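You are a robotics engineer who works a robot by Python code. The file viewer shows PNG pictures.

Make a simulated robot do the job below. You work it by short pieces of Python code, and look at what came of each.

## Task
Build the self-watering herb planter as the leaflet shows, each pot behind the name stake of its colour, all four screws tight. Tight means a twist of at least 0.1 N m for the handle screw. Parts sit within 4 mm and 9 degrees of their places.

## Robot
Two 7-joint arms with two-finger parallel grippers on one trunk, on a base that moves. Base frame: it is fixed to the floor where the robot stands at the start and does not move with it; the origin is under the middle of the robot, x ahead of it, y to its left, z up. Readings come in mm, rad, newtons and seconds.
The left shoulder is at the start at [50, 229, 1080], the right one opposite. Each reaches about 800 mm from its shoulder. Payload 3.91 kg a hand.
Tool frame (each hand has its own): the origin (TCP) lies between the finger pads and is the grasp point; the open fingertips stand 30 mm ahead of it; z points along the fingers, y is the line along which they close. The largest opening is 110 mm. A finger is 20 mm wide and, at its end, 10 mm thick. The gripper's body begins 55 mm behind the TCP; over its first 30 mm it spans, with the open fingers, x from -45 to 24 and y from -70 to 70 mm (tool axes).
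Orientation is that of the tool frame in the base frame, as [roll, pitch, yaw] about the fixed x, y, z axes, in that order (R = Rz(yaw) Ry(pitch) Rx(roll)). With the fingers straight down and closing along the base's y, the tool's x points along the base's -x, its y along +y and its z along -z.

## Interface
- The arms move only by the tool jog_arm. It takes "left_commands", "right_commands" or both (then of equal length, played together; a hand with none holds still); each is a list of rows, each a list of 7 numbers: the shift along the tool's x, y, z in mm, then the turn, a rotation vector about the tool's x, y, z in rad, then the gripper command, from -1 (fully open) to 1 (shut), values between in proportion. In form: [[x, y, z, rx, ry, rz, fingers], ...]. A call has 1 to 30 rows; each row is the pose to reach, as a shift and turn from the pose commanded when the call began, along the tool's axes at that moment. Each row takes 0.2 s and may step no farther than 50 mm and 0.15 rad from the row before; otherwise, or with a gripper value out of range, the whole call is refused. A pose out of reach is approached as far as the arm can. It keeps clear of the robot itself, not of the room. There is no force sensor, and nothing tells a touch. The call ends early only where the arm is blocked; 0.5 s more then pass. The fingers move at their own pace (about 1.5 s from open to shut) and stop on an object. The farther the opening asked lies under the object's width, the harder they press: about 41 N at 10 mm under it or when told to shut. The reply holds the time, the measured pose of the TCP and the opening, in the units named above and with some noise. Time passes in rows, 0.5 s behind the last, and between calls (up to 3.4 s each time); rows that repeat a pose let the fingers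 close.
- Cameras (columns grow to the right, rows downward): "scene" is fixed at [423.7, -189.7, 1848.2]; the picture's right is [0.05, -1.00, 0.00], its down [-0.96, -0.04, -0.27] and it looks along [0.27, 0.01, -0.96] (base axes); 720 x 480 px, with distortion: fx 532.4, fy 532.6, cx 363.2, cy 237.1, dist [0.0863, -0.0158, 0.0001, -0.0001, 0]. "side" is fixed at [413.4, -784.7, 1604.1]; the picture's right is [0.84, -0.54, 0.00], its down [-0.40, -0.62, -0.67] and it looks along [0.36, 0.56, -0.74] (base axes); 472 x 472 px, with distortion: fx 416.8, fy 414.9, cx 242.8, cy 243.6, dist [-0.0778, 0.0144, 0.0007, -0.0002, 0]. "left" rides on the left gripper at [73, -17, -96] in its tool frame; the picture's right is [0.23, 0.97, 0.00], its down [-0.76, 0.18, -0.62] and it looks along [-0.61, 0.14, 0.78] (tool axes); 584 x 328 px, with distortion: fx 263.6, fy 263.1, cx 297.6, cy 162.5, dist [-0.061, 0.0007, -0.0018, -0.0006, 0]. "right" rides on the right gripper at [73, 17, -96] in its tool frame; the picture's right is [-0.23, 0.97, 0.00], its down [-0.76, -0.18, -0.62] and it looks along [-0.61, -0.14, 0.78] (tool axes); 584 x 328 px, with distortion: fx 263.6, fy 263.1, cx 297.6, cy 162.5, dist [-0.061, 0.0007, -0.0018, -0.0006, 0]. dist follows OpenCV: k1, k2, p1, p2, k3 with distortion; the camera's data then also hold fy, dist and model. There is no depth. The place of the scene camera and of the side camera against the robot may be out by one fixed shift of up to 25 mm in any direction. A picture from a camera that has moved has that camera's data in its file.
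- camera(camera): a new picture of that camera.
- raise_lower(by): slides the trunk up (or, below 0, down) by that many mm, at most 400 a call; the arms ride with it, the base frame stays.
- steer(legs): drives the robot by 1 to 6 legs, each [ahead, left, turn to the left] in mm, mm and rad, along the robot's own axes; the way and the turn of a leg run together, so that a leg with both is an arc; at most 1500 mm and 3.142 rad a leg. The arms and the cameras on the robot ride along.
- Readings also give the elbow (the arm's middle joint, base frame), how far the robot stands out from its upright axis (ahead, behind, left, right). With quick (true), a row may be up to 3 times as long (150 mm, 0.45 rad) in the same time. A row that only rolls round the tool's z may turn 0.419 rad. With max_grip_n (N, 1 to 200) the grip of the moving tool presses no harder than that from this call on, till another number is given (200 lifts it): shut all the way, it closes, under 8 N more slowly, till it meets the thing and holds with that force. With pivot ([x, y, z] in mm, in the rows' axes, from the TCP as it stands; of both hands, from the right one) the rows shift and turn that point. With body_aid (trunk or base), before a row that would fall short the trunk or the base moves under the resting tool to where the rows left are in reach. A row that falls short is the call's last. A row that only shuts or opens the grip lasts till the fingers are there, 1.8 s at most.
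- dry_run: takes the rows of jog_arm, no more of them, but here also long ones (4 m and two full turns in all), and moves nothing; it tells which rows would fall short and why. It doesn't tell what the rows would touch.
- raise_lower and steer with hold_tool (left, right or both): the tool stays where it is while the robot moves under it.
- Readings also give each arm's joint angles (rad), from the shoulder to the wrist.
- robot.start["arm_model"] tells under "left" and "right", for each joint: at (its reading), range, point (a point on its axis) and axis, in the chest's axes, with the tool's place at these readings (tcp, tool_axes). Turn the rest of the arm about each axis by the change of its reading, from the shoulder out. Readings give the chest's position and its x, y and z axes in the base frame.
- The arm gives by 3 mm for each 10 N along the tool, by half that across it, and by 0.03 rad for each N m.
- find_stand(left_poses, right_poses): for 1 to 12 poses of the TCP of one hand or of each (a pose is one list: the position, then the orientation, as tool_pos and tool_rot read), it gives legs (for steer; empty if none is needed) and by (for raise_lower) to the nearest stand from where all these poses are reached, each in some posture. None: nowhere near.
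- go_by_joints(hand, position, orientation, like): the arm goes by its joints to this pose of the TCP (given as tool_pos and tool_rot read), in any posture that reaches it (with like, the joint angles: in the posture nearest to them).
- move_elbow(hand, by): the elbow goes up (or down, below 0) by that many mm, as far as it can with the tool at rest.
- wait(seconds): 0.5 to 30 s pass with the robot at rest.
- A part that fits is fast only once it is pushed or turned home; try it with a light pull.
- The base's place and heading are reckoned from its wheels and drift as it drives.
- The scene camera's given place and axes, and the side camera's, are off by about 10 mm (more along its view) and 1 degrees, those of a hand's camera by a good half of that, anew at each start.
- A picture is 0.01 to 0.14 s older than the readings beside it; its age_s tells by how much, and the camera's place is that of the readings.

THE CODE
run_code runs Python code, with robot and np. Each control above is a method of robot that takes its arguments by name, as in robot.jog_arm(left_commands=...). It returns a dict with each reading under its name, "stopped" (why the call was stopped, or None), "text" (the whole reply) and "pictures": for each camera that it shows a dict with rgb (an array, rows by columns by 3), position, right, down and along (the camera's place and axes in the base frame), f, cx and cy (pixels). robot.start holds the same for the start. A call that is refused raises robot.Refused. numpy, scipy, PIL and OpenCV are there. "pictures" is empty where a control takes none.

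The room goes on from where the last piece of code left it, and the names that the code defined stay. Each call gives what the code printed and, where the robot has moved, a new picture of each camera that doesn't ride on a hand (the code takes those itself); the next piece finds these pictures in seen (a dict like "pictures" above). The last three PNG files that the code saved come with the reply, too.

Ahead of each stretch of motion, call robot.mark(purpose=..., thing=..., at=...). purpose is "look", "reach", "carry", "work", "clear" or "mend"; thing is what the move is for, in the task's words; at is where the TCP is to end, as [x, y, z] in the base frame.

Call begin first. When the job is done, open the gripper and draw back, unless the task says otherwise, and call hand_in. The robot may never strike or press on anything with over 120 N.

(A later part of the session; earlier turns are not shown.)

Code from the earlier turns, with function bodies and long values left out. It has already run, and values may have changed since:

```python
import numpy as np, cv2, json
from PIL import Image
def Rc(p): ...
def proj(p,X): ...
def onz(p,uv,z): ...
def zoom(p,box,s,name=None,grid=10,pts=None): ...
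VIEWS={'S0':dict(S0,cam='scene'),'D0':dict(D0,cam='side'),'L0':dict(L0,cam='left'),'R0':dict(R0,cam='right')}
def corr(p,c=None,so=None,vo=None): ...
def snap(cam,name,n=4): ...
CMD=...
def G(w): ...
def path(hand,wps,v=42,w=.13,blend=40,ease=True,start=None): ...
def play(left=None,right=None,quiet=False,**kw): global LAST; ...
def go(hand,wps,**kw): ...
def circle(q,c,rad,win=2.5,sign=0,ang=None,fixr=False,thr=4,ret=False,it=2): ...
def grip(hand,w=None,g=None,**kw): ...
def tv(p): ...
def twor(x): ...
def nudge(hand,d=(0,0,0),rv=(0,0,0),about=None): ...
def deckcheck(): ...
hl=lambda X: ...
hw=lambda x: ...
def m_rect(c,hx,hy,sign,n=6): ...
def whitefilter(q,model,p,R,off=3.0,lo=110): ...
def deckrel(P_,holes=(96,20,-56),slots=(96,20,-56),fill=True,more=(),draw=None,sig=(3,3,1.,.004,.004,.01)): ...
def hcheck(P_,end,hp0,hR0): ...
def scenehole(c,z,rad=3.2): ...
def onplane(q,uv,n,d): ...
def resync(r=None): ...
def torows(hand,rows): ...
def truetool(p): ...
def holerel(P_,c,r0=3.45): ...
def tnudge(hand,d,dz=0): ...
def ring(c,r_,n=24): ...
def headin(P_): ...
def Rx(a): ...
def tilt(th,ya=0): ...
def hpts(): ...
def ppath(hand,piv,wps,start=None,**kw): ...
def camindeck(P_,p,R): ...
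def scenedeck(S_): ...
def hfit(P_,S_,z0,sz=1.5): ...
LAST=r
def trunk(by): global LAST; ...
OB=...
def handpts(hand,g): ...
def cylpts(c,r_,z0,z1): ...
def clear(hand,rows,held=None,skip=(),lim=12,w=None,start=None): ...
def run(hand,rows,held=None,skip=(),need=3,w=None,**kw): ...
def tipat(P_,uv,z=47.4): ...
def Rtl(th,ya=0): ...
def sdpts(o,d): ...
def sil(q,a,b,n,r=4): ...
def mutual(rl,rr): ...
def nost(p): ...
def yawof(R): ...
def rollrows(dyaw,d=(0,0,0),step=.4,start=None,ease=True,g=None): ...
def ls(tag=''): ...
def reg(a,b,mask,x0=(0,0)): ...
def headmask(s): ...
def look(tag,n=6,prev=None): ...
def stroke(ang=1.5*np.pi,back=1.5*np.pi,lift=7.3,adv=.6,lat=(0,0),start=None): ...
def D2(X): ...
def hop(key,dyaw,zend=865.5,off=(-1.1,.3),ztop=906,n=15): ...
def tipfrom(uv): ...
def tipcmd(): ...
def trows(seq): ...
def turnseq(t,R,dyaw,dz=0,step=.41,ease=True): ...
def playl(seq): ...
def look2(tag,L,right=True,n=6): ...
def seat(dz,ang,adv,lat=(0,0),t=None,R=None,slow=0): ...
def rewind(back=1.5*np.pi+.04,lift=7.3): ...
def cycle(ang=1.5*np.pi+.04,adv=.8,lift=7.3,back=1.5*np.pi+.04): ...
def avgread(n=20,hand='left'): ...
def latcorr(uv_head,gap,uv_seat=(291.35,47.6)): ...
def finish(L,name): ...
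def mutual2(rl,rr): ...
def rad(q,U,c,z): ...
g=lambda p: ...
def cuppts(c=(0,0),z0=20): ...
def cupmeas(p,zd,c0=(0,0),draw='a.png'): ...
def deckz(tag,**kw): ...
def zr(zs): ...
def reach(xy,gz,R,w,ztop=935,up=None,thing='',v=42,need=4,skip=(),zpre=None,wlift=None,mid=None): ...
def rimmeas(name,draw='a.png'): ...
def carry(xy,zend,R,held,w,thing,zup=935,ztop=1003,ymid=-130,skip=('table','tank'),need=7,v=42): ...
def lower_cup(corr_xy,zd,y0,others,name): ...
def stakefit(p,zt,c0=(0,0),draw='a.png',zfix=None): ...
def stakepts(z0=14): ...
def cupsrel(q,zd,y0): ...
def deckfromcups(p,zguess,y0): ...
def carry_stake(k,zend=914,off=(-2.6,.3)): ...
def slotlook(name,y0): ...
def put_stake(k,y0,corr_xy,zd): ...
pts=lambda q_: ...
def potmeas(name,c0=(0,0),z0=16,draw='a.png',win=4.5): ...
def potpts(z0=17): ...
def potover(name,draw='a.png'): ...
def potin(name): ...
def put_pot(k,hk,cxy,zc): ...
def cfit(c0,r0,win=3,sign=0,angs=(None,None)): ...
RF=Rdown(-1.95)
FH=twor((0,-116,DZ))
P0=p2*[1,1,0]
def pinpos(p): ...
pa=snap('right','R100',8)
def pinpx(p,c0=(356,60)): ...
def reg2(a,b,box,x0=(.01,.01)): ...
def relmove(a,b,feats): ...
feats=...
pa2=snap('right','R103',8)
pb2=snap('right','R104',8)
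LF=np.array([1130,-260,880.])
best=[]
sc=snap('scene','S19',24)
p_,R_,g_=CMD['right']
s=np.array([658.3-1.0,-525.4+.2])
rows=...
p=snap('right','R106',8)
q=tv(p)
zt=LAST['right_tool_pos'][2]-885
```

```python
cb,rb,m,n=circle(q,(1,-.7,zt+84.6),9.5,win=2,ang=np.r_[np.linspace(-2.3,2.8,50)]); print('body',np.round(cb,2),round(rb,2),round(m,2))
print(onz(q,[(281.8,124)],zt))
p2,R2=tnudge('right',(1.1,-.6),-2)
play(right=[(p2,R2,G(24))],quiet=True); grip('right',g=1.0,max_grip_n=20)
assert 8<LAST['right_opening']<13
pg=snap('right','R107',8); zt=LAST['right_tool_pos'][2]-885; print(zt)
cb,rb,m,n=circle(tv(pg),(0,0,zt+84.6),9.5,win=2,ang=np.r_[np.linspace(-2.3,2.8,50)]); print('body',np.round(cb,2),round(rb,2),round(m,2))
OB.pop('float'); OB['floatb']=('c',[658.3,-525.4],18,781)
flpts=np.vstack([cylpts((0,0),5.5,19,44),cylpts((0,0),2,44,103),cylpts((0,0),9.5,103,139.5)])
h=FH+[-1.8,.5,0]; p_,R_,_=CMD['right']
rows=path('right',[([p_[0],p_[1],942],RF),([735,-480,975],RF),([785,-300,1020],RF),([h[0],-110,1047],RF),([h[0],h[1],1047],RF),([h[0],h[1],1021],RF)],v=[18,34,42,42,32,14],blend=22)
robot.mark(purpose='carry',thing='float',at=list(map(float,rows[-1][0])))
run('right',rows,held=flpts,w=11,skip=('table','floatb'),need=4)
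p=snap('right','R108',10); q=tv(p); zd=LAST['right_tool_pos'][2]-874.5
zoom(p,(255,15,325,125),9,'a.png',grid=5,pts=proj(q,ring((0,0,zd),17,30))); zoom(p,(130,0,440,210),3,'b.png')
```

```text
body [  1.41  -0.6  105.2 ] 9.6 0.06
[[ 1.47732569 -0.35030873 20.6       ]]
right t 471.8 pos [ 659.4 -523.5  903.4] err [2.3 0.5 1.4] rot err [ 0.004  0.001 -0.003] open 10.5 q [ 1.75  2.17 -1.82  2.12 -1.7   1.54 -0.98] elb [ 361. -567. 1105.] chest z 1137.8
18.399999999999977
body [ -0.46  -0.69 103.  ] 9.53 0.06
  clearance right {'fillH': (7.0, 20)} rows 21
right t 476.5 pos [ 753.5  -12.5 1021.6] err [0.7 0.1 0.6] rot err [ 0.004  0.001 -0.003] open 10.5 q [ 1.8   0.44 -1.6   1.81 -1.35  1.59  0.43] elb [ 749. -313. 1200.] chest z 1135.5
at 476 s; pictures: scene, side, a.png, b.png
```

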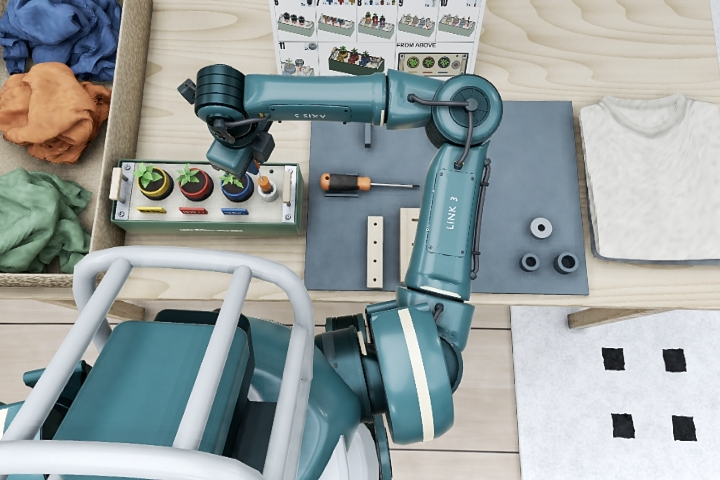

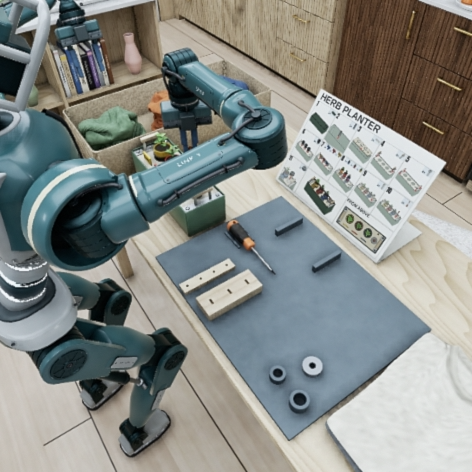

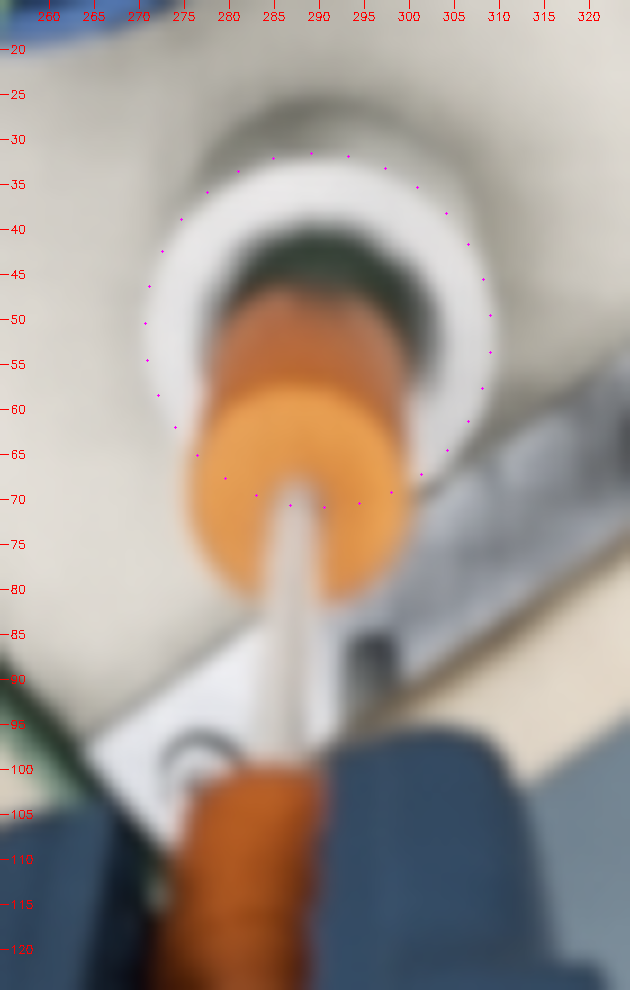

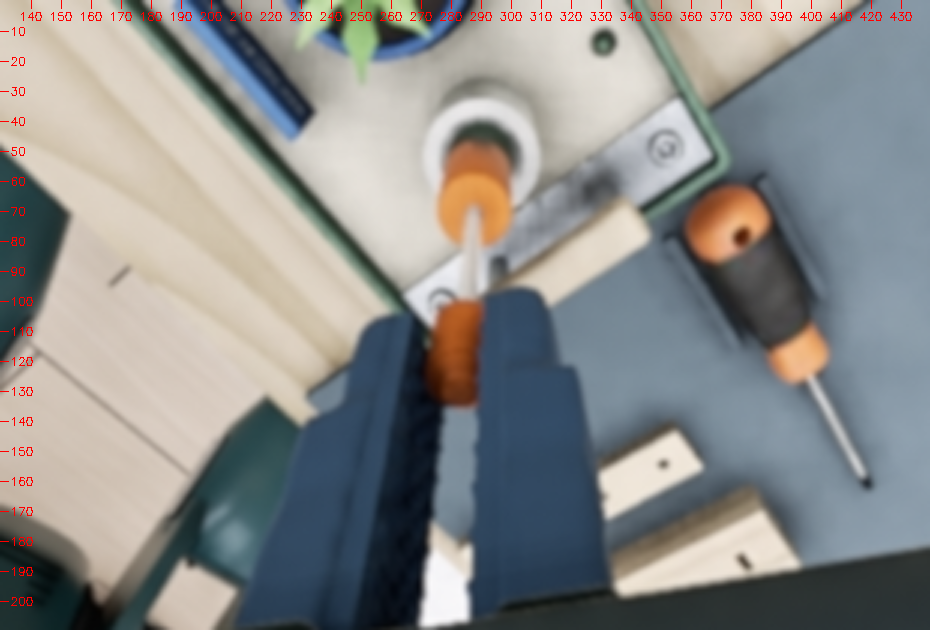

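```python
c1,r1,m,n=circle(q,(0,0,zd),17,win=2,sign=-1,ang=np.linspace(-1.6,2.2,50)); print('tube top outer',np.round(c1,2),round(r1,2),round(m,2),n)
c2,r2,m,n=circle(q,(0,0,zd),11.5,win=2.5,sign=1,ang=np.linspace(-1.1,1.8,40)); print('mouth',np.round(c2,2),round(r2,2),round(m,2),n)
cb,rb,m,n=circle(q,(-.4,-.6,103),9.5,win=2,ang=np.linspace(-2.3,2.8,50)); print('body top',np.round(cb,2),round(rb,2),round(m,2))
for z in(137,139):
    ce,re,m,n=circle(q,(-.4,-.6,z),9.3,win=2,sign=-1,ang=np.linspace(-.7,1.3,30)); print('body foot',np.round(ce,2),round(re,2),round(m,2))
print(pinpos(p))
```

```text
tube top outer [-7.800e-01  1.100e-01  1.471e+02] 17.23 0.06 50
mouth [-1.260e+00  1.100e-01  1.471e+02] 11.66 0.13 40
body top [ -0.51  -0.63 103.  ] 9.33 0.08
body foot [ -1.05  -0.59 137.  ] 8.92 0.11
body foot [ -2.24  -1.02 139.  ] 9.55 0.16
(array([-1.11, -0.14]), np.float64(3.81))
at 476 s; pictures: none, as the robot has not moved
```

```python
p2,R2=tnudge('right',(.1,.7),-5); R_=R2; P0=p2*[1,1,0]
robot.mark(purpose='carry',thing='float',at=[float(p2[0]),float(p2[1]),905.])
play(right=zr([1016,1012,1008,1004]))
p=snap('right','R109',8); q=tv(p); zd=LAST['right_tool_pos'][2]-874.5
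c1,r1,m,n=circle(q,(0,0,zd),17,win=2,sign=-1,ang=np.linspace(-1.6,2.2,50)); print('tube top outer',np.round(c1,2),round(r1,2))
cb2,rb,m,n=circle(q,(-.4,-.6,103),9.5,win=2,ang=np.linspace(-2.3,2.8,50)); print('body top',np.round(cb2,2),round(rb,2))
zoom(p,(255,15,325,125),7,'b.png',grid=5)
if LAST['right_tool_pos'][2]<1007.3 and np.linalg.norm(cb2-cb)<1.5:
    go('right',[(P0+[0,0,909],R_)],v=13)
    p=snap('right','R110',8); zoom(p,(235,55,335,175),7,'a.png')
```

```text
right t 477.6 pos [ 755.2  -12.8 1005.9] err [1.8 0.  1.9] rot err [ 0.004  0.001 -0.003] open 10.5 q [ 1.78  0.44 -1.62  1.82 -1.38  1.57  0.43] elb [ 751. -313. 1194.] chest z 1135.5
tube top outer [ -1.27  -1.15 131.4 ] 17.34
body top [ -0.5  -0.6 103. ] 9.32
right t 479.8 pos [754.4 -11.6 918.9] err [1.  1.2 9.9] rot err [ 0.006 -0.005 -0.002] open 10.5 q [ 1.62  0.44 -1.72  1.83 -1.56  1.43  0.45] elb [ 756. -312. 1150.] chest z 1133.9
at 480 s; pictures: scene, side, b.png, a.png
```

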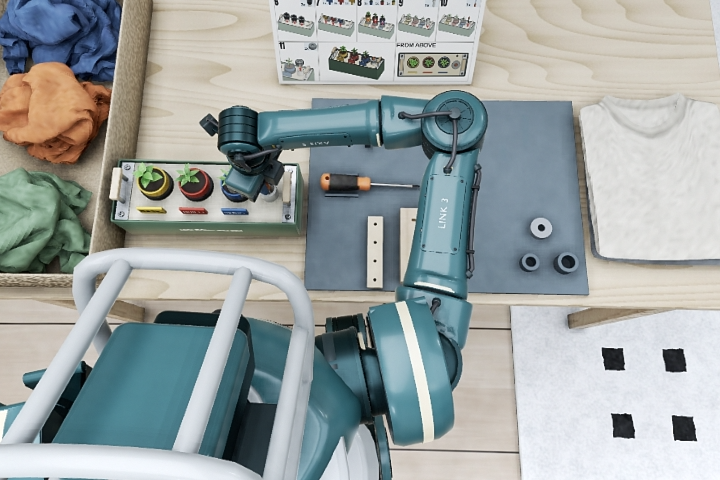

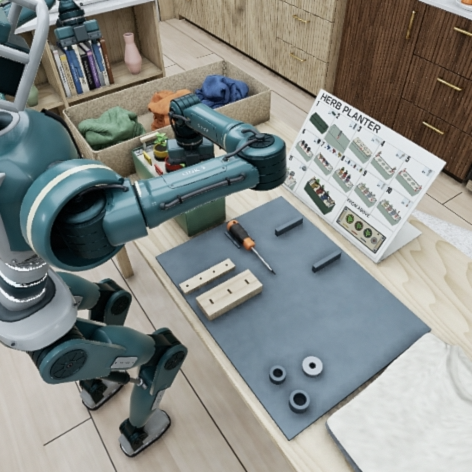

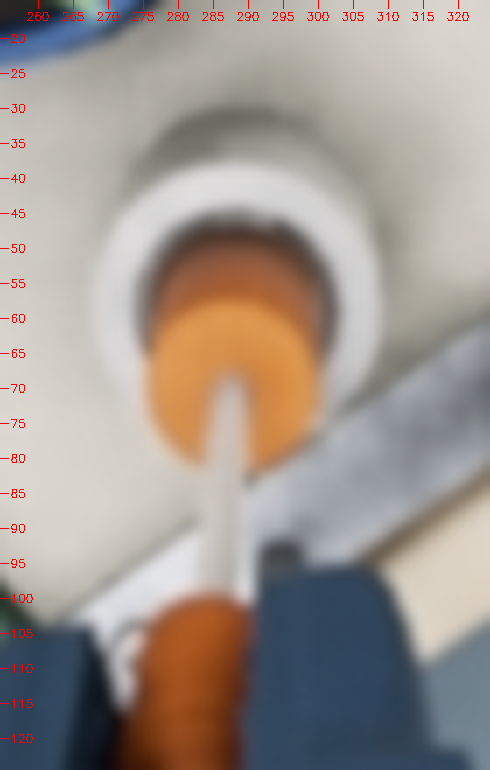

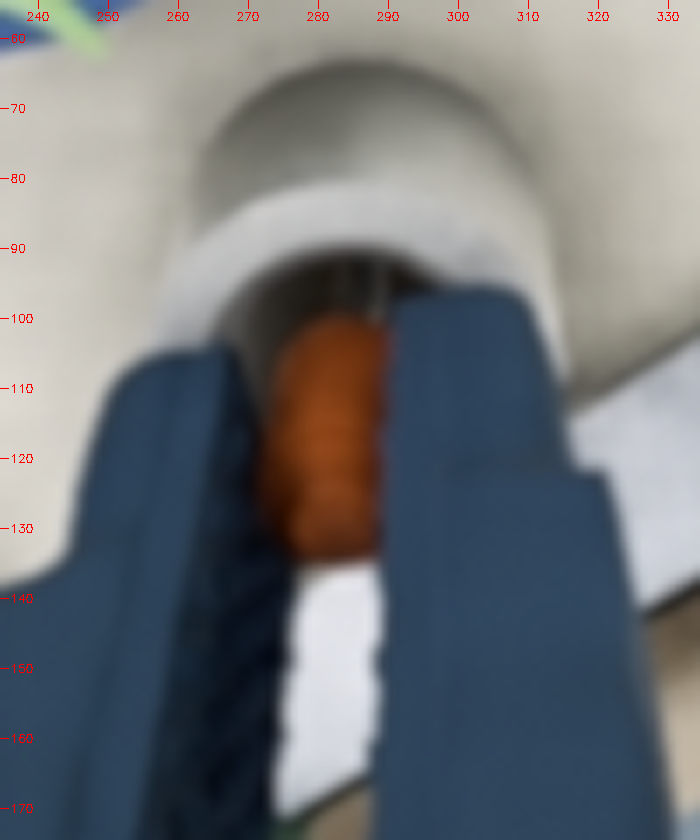

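```python
robot.mark(purpose='clear',thing='float',at=[float(P0[0]),float(P0[1]),917.])
play(right=[(P0+[0,0,917],R_,1.),(P0+[0,0,917],R_,G(30))])
p=snap('right','R111',8); q=tv(p); zd=LAST['right_tool_pos'][2]-874.5
c1,r1,m,n=circle(q,(0,0,zd),17,win=2.5,sign=-1,ang=np.linspace(-1.0,1.4,50)); print('tube top outer',np.round(c1,2),round(r1,2))
zoom(p,(235,55,335,175),7,'a.png')
A=np.rot90(zoom(VIEWS['ho3r'],(500,40,584,130),10,grid=0),1)
B=np.rot90(zoom(VIEWS['ho3'],(475,0,575,70),12,grid=0),2)
Image.fromarray(np.ascontiguousarray(A)).save('b.png'); Image.fromarray(np.ascontiguousarray(B)).save('c.png')
```

```text
right t 480.5 pos [756.1 -12.7 918.4] err [2.7 0.1 1.4] rot err [-0.002 -0.005 -0.002] open 29.8 q [ 1.63  0.44 -1.72  1.83 -1.56  1.44  0.45] elb [ 756. -312. 1150.] chest z 1133.9
tube top outer [-1.14 -1.2  43.9 ] 16.76
at 481 s; pictures: scene, side, a.png, b.png, c.png
```

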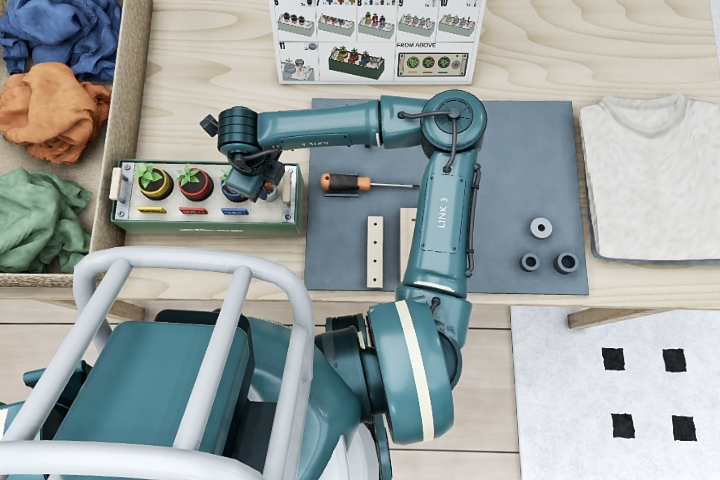

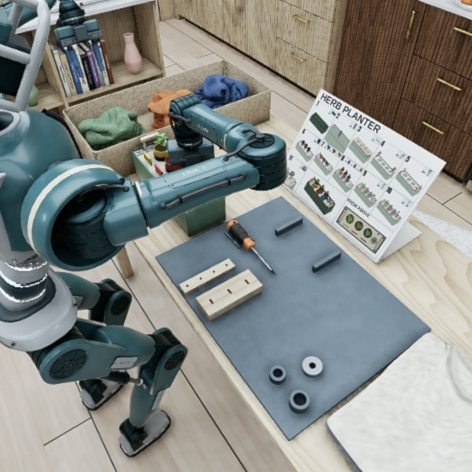

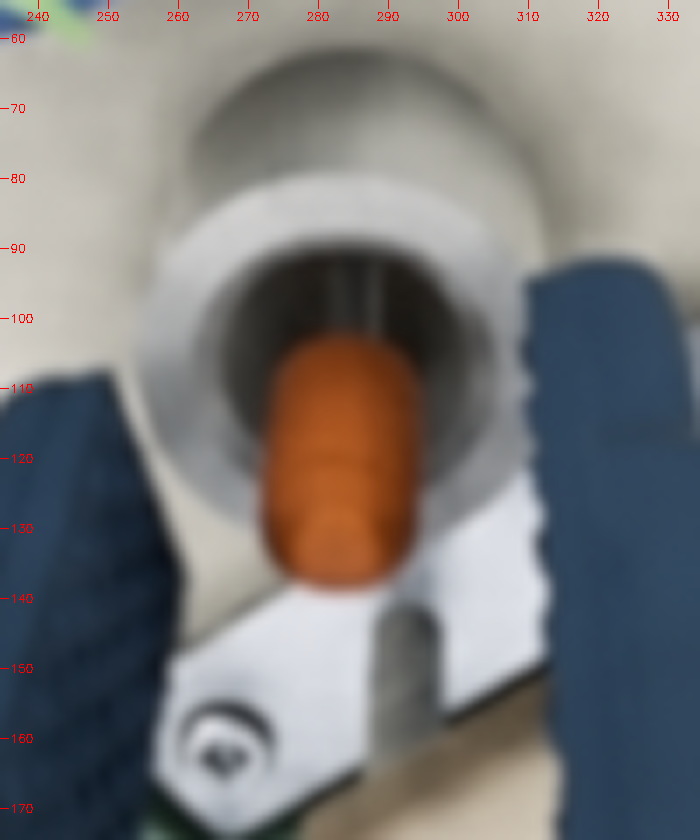

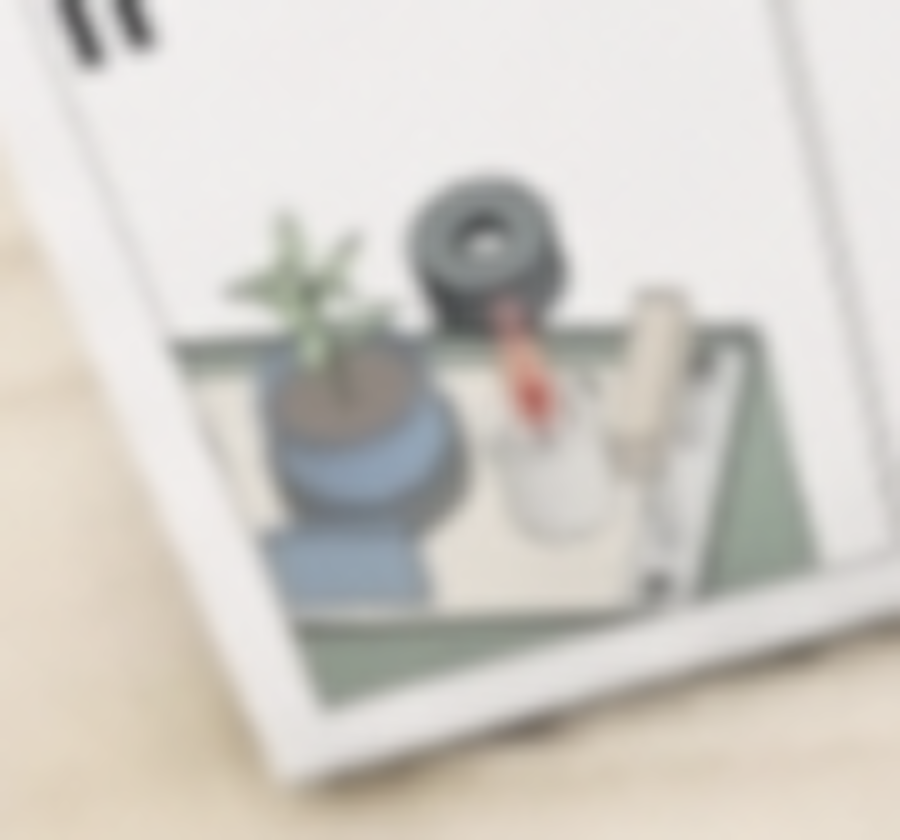

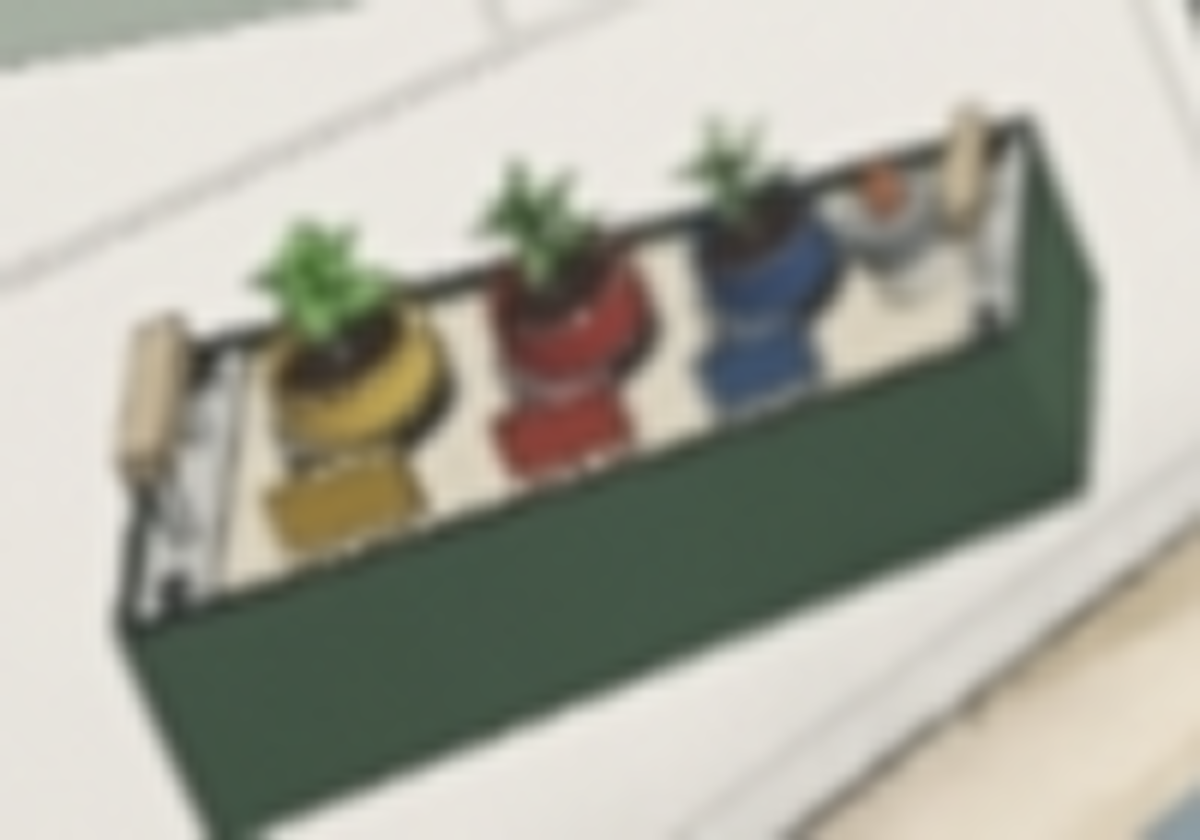

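```python
ps=snap('scene','sc_cap0'); pd=snap('side','sd_cap0'); pr=snap('right','r_cap0')
Image.fromarray(cv2.resize(ps['rgb'],None,fx=2,fy=2,interpolation=cv2.INTER_CUBIC)).save('a.png')
Image.fromarray(cv2.resize(pd['rgb'],None,fx=2,fy=2,interpolation=cv2.INTER_CUBIC)).save('b.png')
Image.fromarray(cv2.resize(pr['rgb'],None,fx=2,fy=2,interpolation=cv2.INTER_CUBIC)).save('c.png')
```

```text
at 481 s; pictures: a.png, b.png, c.png
```

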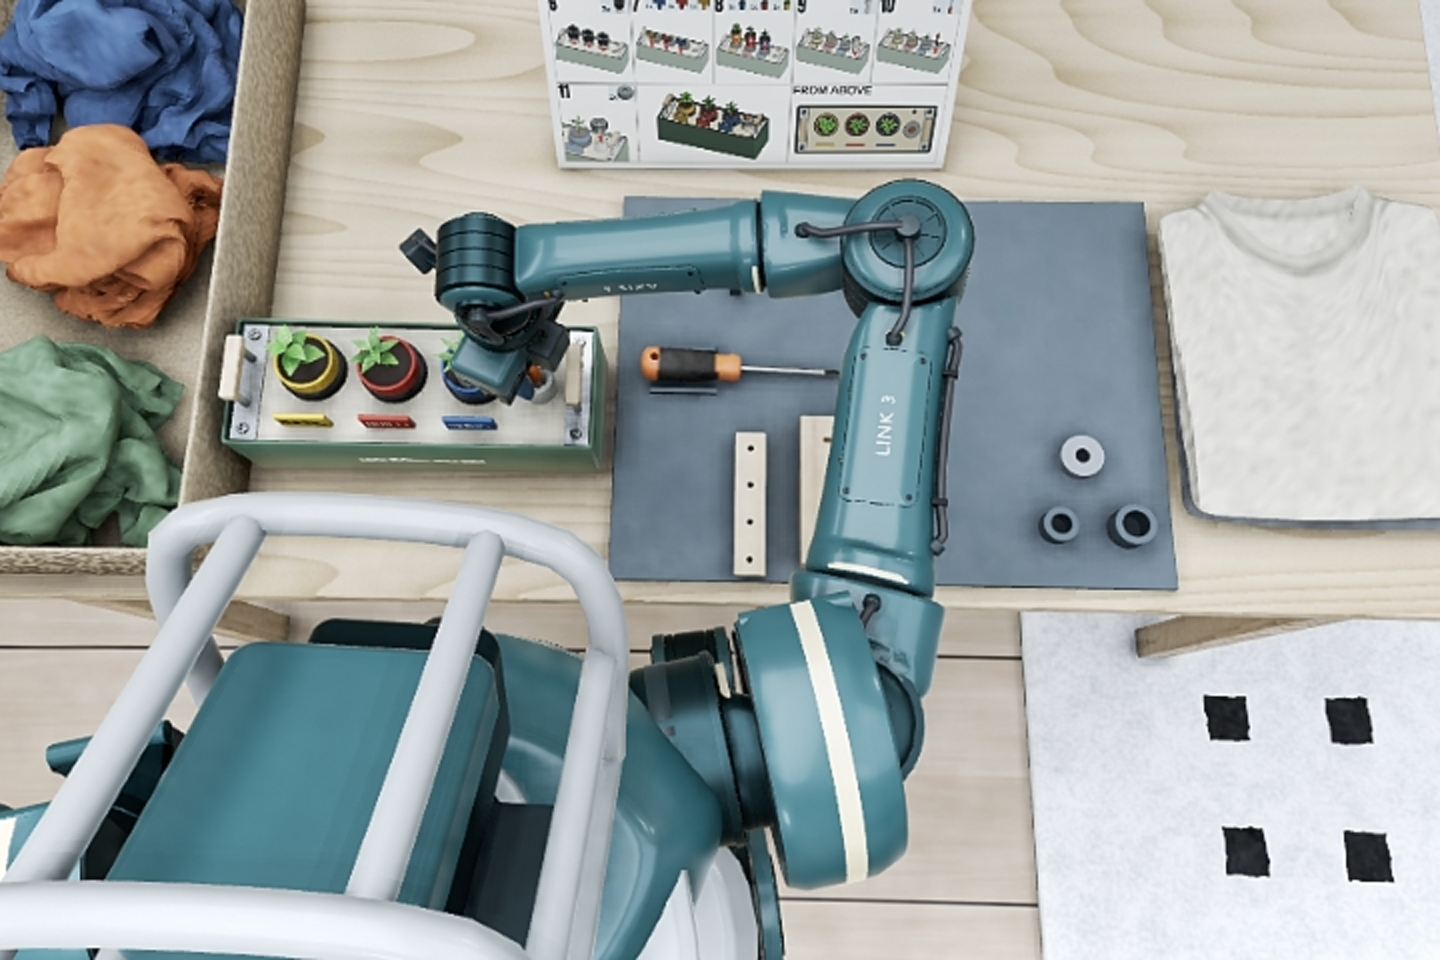

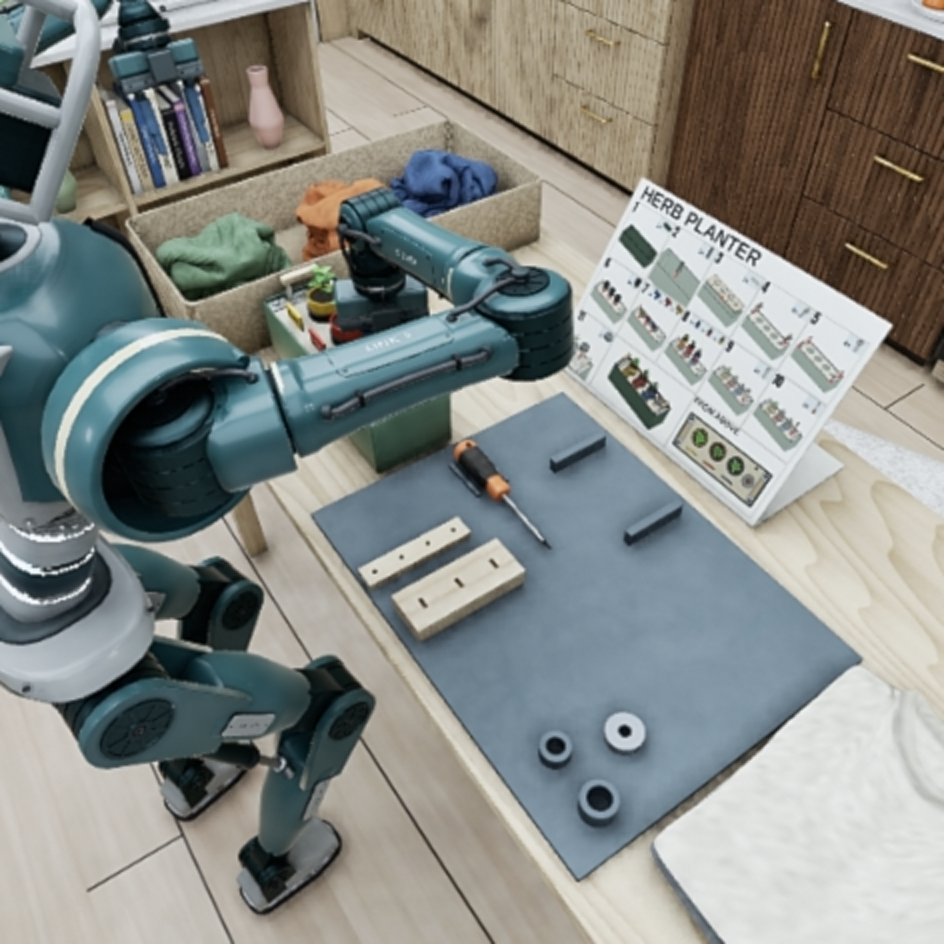

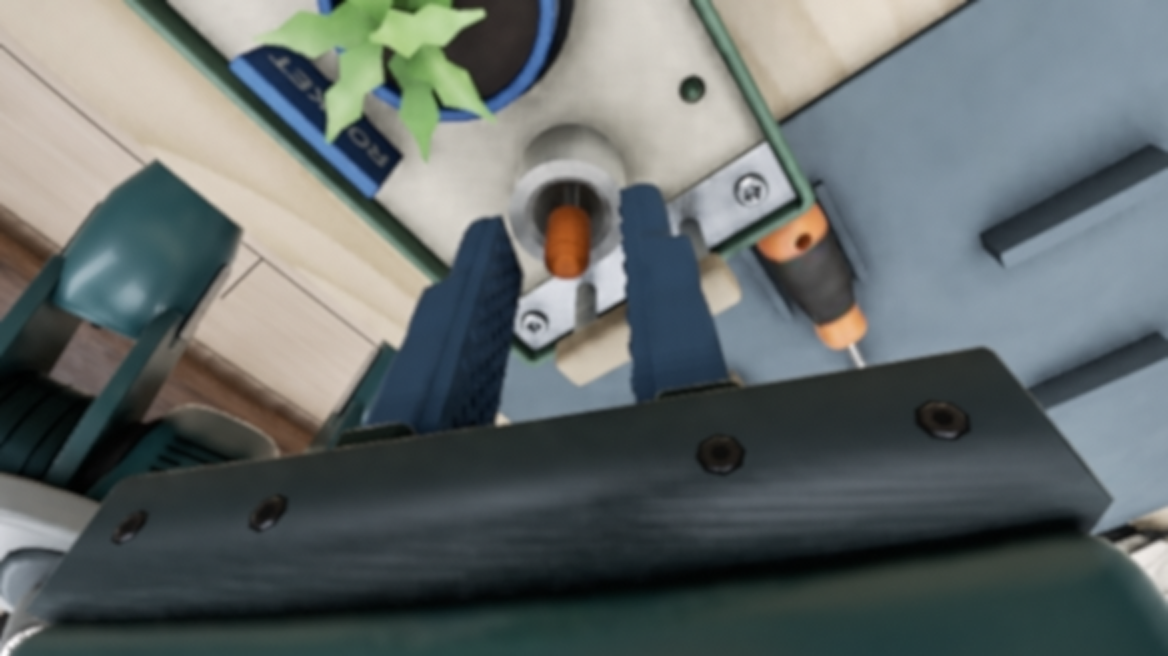

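```python
ps=snap('scene','sc_cap0',12)
zoom(ps,(272,36,330,88),16,'a.png')
zoom(ps,(510,205,590,285),11,'b.png')
zoom(ps,(320,36,476,88),8,'c.png')
print([k for k in VIEWS][-40:])
```

```text
['R85', 'R86', 'R87', 'D16', 'R88', 'R89', 'R90', 'R91', 'R92', 'potYin', 'potY', 'R93', 'R94', 'potRin', 'potR', 'D17', 'S17', 'R95', 'R96', 'R97', 'D18', 'R98', 'R99', 'R100', 'R101', 'R102', 'R103', 'R104', 'R105', 'D19', 'S19', 'R106', 'R107', 'R108', 'R109', 'R110', 'R111', 'sc_cap0', 'sd_cap0', 'r_cap0']
at 481 s; pictures: a.png, b.png, c.png
```

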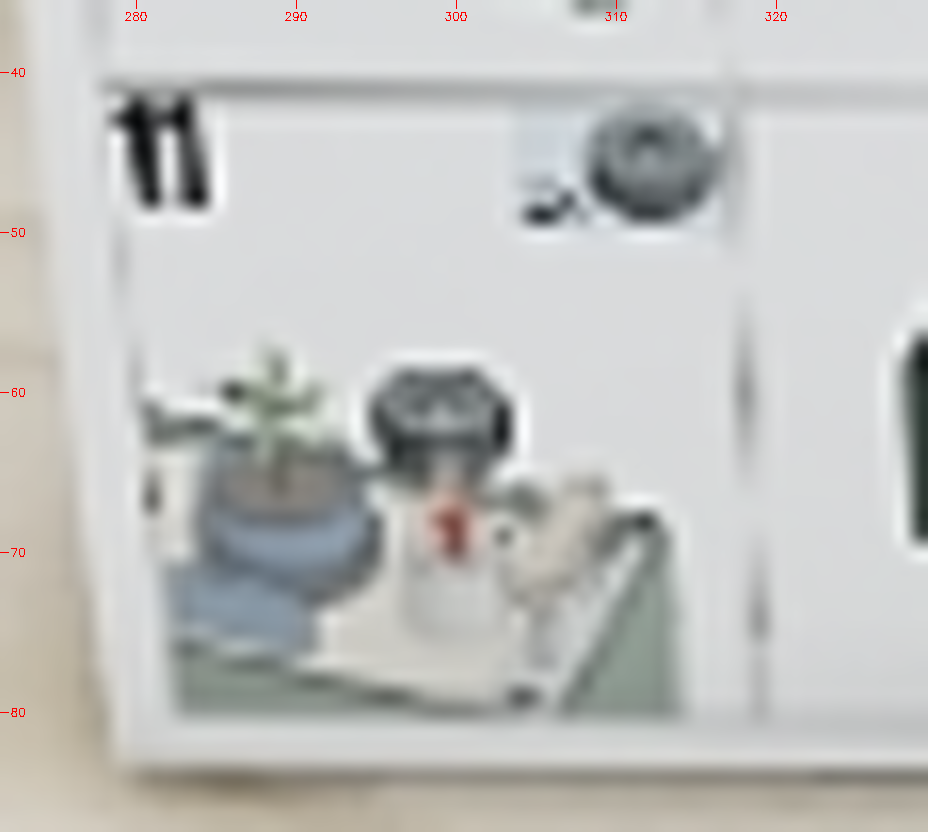

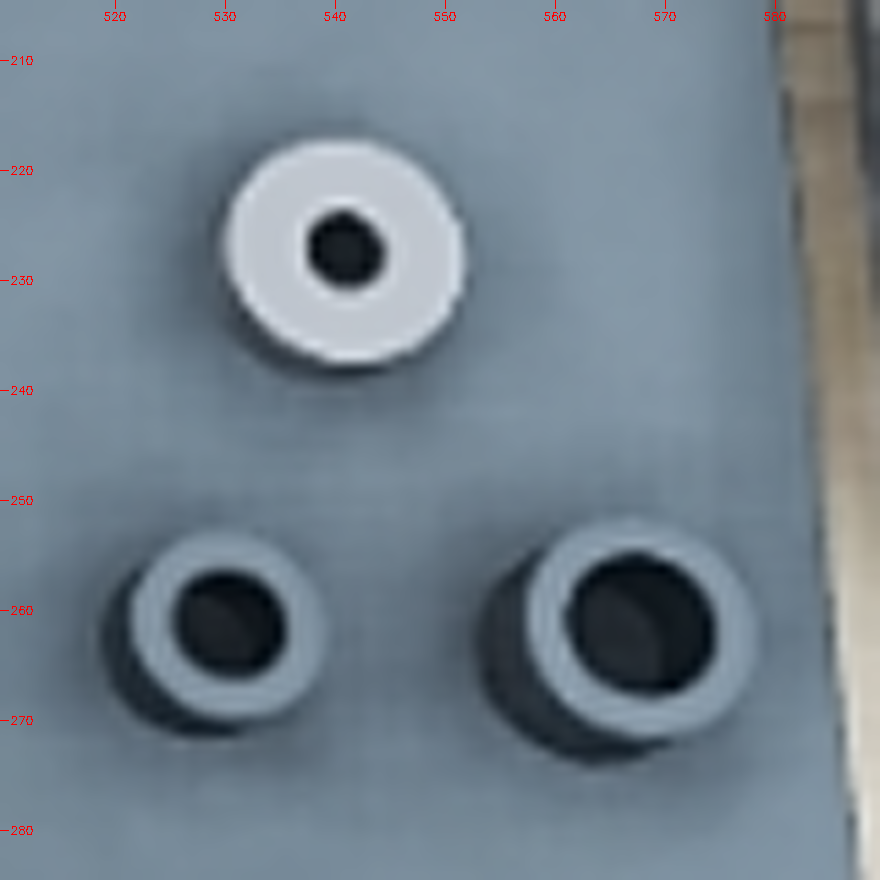

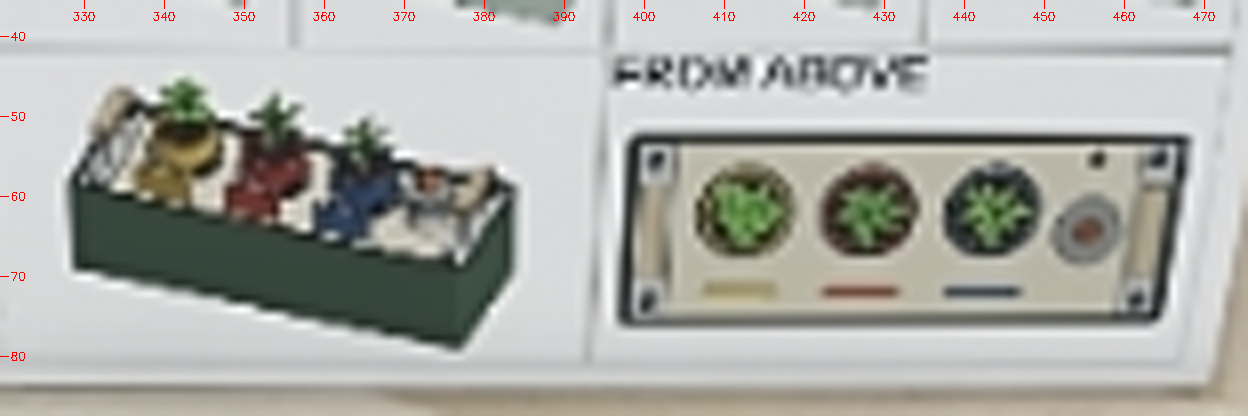

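```python
pd=snap('side','sd_cap0',12)
zoom(g(pd),(258,345,338,420),12,'a.png')
# earlier hand-camera views that show the cap
cands=[]
for k,p in VIEWS.items():
    if p.get('cam')=='right':
        try:
            q=corr(p); X=np.array([730,-550.5,781.]); d=(X-q['position'])@q['along']
            uv=proj(q,X)[0]
            if d>0 and 20<uv[0]<564 and 15<uv[1]<300 and d<330: cands.append((k,np.round(uv),round(d),np.round(q['position'])))
        except Exception as e: pass
for c in cands: print(c)
```

```text
('R17', array([343., 199.]), 278, array([ 841., -373.,  973.]))
('R18', array([351., 247.]), 234, array([ 841., -371.,  916.]))
('R23', array([ 68., 196.]), 153, array([ 858.,  234., 1005.]))
('R27', array([301., 151.]), 175, array([ 860.,  235., 1033.]))
('R66', array([245., 223.]), 272, array([ 661., -334.,  953.]))
('R68', array([197., 207.]), 258, array([ 950., -564.,  954.]))
('R71', array([333., 292.]), 308, array([ 750., -234.,  924.]))
('R80', array([416., 280.]), 298, array([ 653., -236.,  927.]))
('R82', array([373., 287.]), 301, array([ 703., -236.,  924.]))
('R91', array([247., 264.]), 298, array([ 997., -453.,  939.]))
('R93', array([166., 245.]), 277, array([1012., -542.,  941.]))
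('R106', array([385.,  32.]), 198, array([ 703., -475.,  998.]))
('R107', array([383.,  34.]), 198, array([ 704., -474.,  997.]))
at 481 s; pictures: a.png
```

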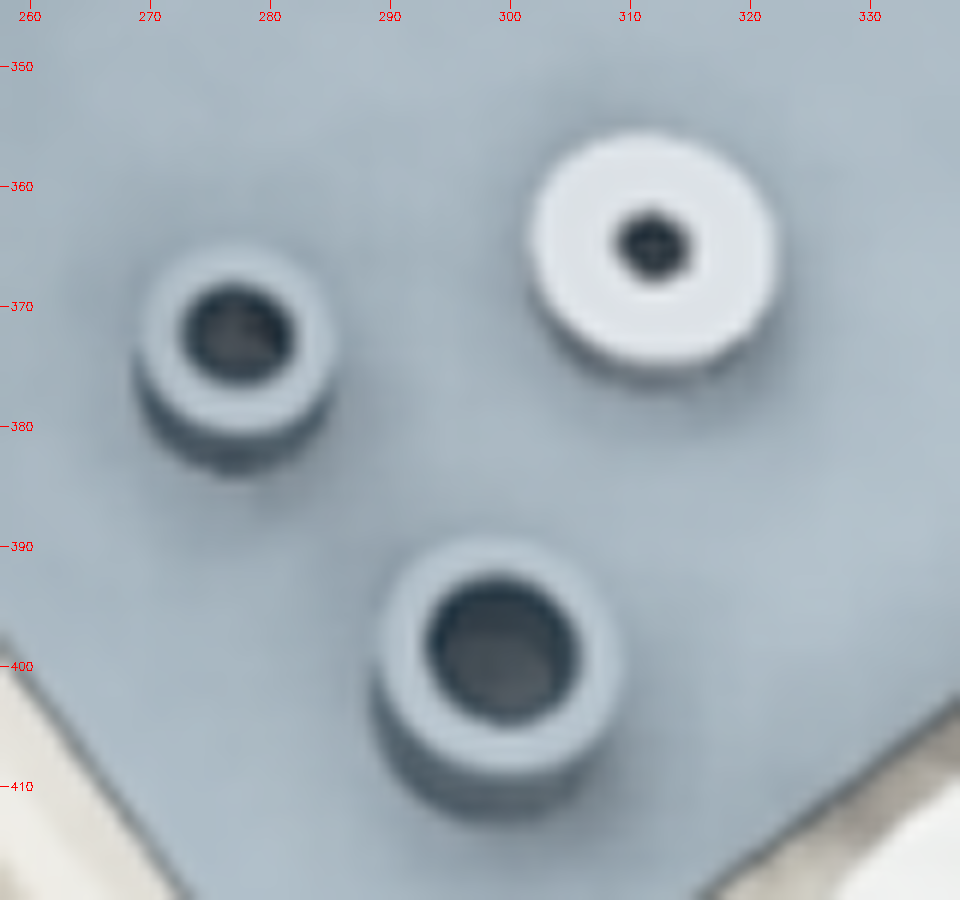

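```python
tiles=[]
for k in ['R17','R18','R66','R68','R91','R93','R106','R82']:
    p=VIEWS[k]; q=corr(p); u,v=proj(q,[730,-550.5,776.])[0].astype(int)
    x0=int(np.clip(u-40,0,584-80)); y0=int(np.clip(v-40,0,328-80))
    t=zoom(g(p),(x0,y0,x0+80,y0+80),5); cv2.putText(t,k,(330,390),0,.6,(255,255,0),2); tiles.append(t)
Image.fromarray(np.vstack([np.hstack(tiles[:4]),np.hstack(tiles[4:])])).save('a.png')
```

```text
at 481 s; pictures: a.png
```

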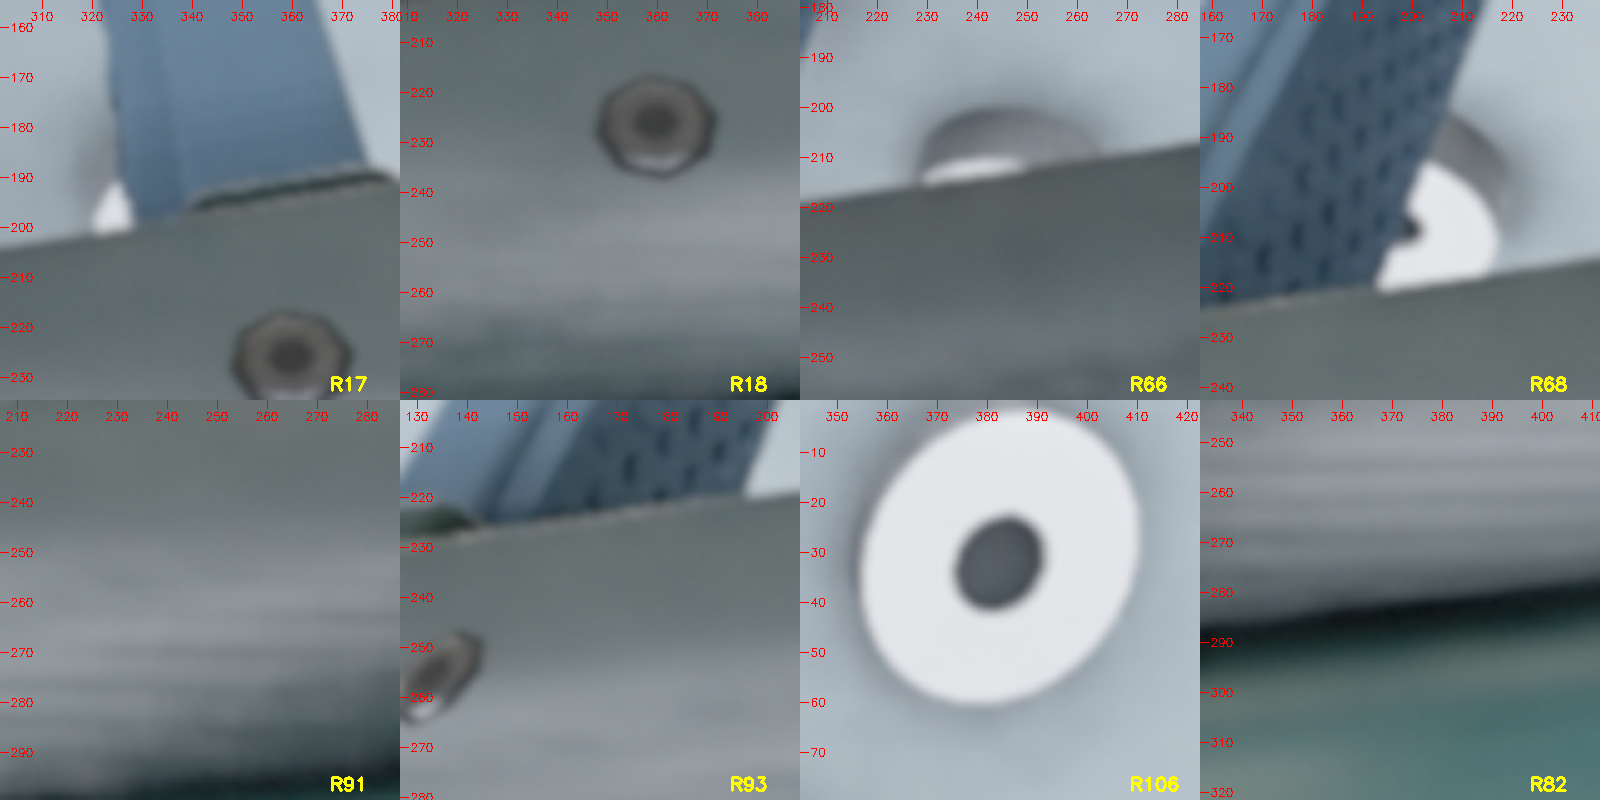

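```python
OB['floatH']=('c',FH[:2].copy(),6.5,901)
print(LAST['right_tool_pos'],LAST['right_tool_rot'])
CAPXY=np.array([730-1.5,-550.5+.3])
p_,R_c,g_=CMD['right']
wps=[([p_[0],p_[1],975],RF,g_),([p_[0]-6,-130,985],RF,G(50)),([CAPXY[0],CAPXY[1],872],RF,G(62)),([CAPXY[0],CAPXY[1],832],RF,G(62))]
rows=path('right',wps,v=[26,42,42,20],blend=26)
print(np.round([r[0] for r in rows]))
print(clear('right',rows,lim=25))
print(robot.dry_run(right_commands=torows('right',rows))['text'][:600])
```

```text
[756.1, -12.7, 918.4] [3.136, 0.0, 1.19]
[[ 753.  -13.  931.]
 [ 753.  -14.  958.]
 [ 753.  -29.  975.]
 [ 751.  -67.  980.]
 [ 749. -108.  983.]
 [ 747. -149.  980.]
 [ 745. -189.  969.]
 [ 743. -229.  958.]
 [ 741. -270.  947.]
 [ 739. -310.  937.]
 [ 738. -350.  926.]
 [ 736. -390.  915.]
 [ 734. -430.  904.]
 [ 732. -471.  893.]
 [ 730. -511.  883.]
 [ 729. -542.  871.]
 [ 728. -550.  852.]
 [ 728. -550.  838.]
 [ 728. -550.  832.]]
  clearance right {'barR': (10.8, 0), 'cap': (22.6, 18), 'plantB': (21.1, 0), 'fillH': (15.3, 0), 'floatH': (7.3, 0)} rows 19
7.3
every row is in reach
at 481 s; pictures: scene, side
```

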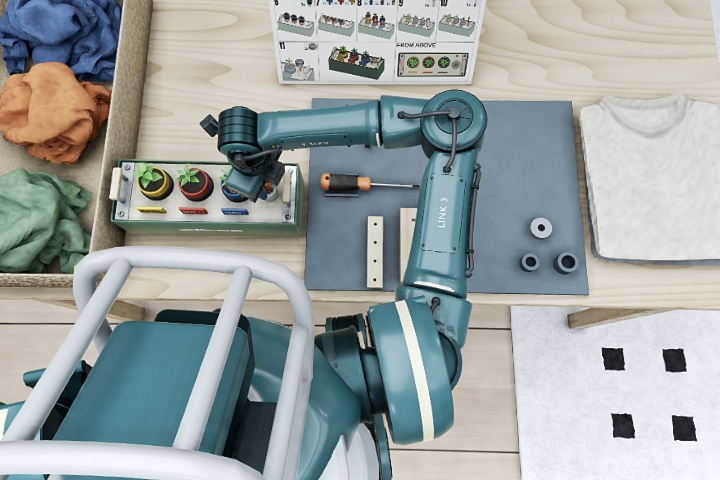

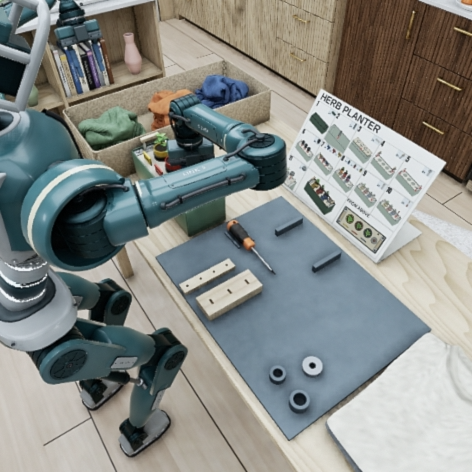

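```python
r=robot.dry_run(right_commands=torows('right',rows+[(np.array([CAPXY[0],CAPXY[1],799.]),RF,G(62))])); print(r['text'][:300])
robot.mark(purpose='reach',thing='grey cap',at=[float(CAPXY[0]),float(CAPXY[1]),799.])
run('right',rows,need=5)
p=snap('right','R112'); q=tv(p)
zt=LAST['right_tool_pos'][2]-781
c,r_,m,n,U=circle(q,(0,0,zt),21,win=5,sign=-1,ret=True,it=3); print('outer',np.round(c,2),round(r_,2),round(m,2),n)
c2,r2,m2,n2,U2=circle(q,(c[0],c[1],zt),6.8,win=2.5,sign=1,ret=True,it=3); print('hole',np.round(c2,2),round(r2,2),round(m2,2),n2)
zoom(p,(200,60,380,220),6,'a.png',pts=np.vstack([U,U2]))
```

```text
every row is in reach
  clearance right {'barR': (10.8, 0), 'floatH': (7.3, 0)} rows 19
right t 484.7 pos [ 728.6 -551.8  833. ] err [ 0.1 -1.6  1. ] rot err [ 0.001 -0.003 -0.003] open 61.9 q [ 1.58  1.88 -1.94  1.8  -1.66  1.22 -1.01] elb [ 450. -582. 1125.] chest z 1133.8
outer [ 1.42 -0.19 52.  ] 21.17 0.04 60
hole [ 1.46 -0.12 52.  ] 7.03 0.04 60
at 485 s; pictures: scene, side, a.png
```

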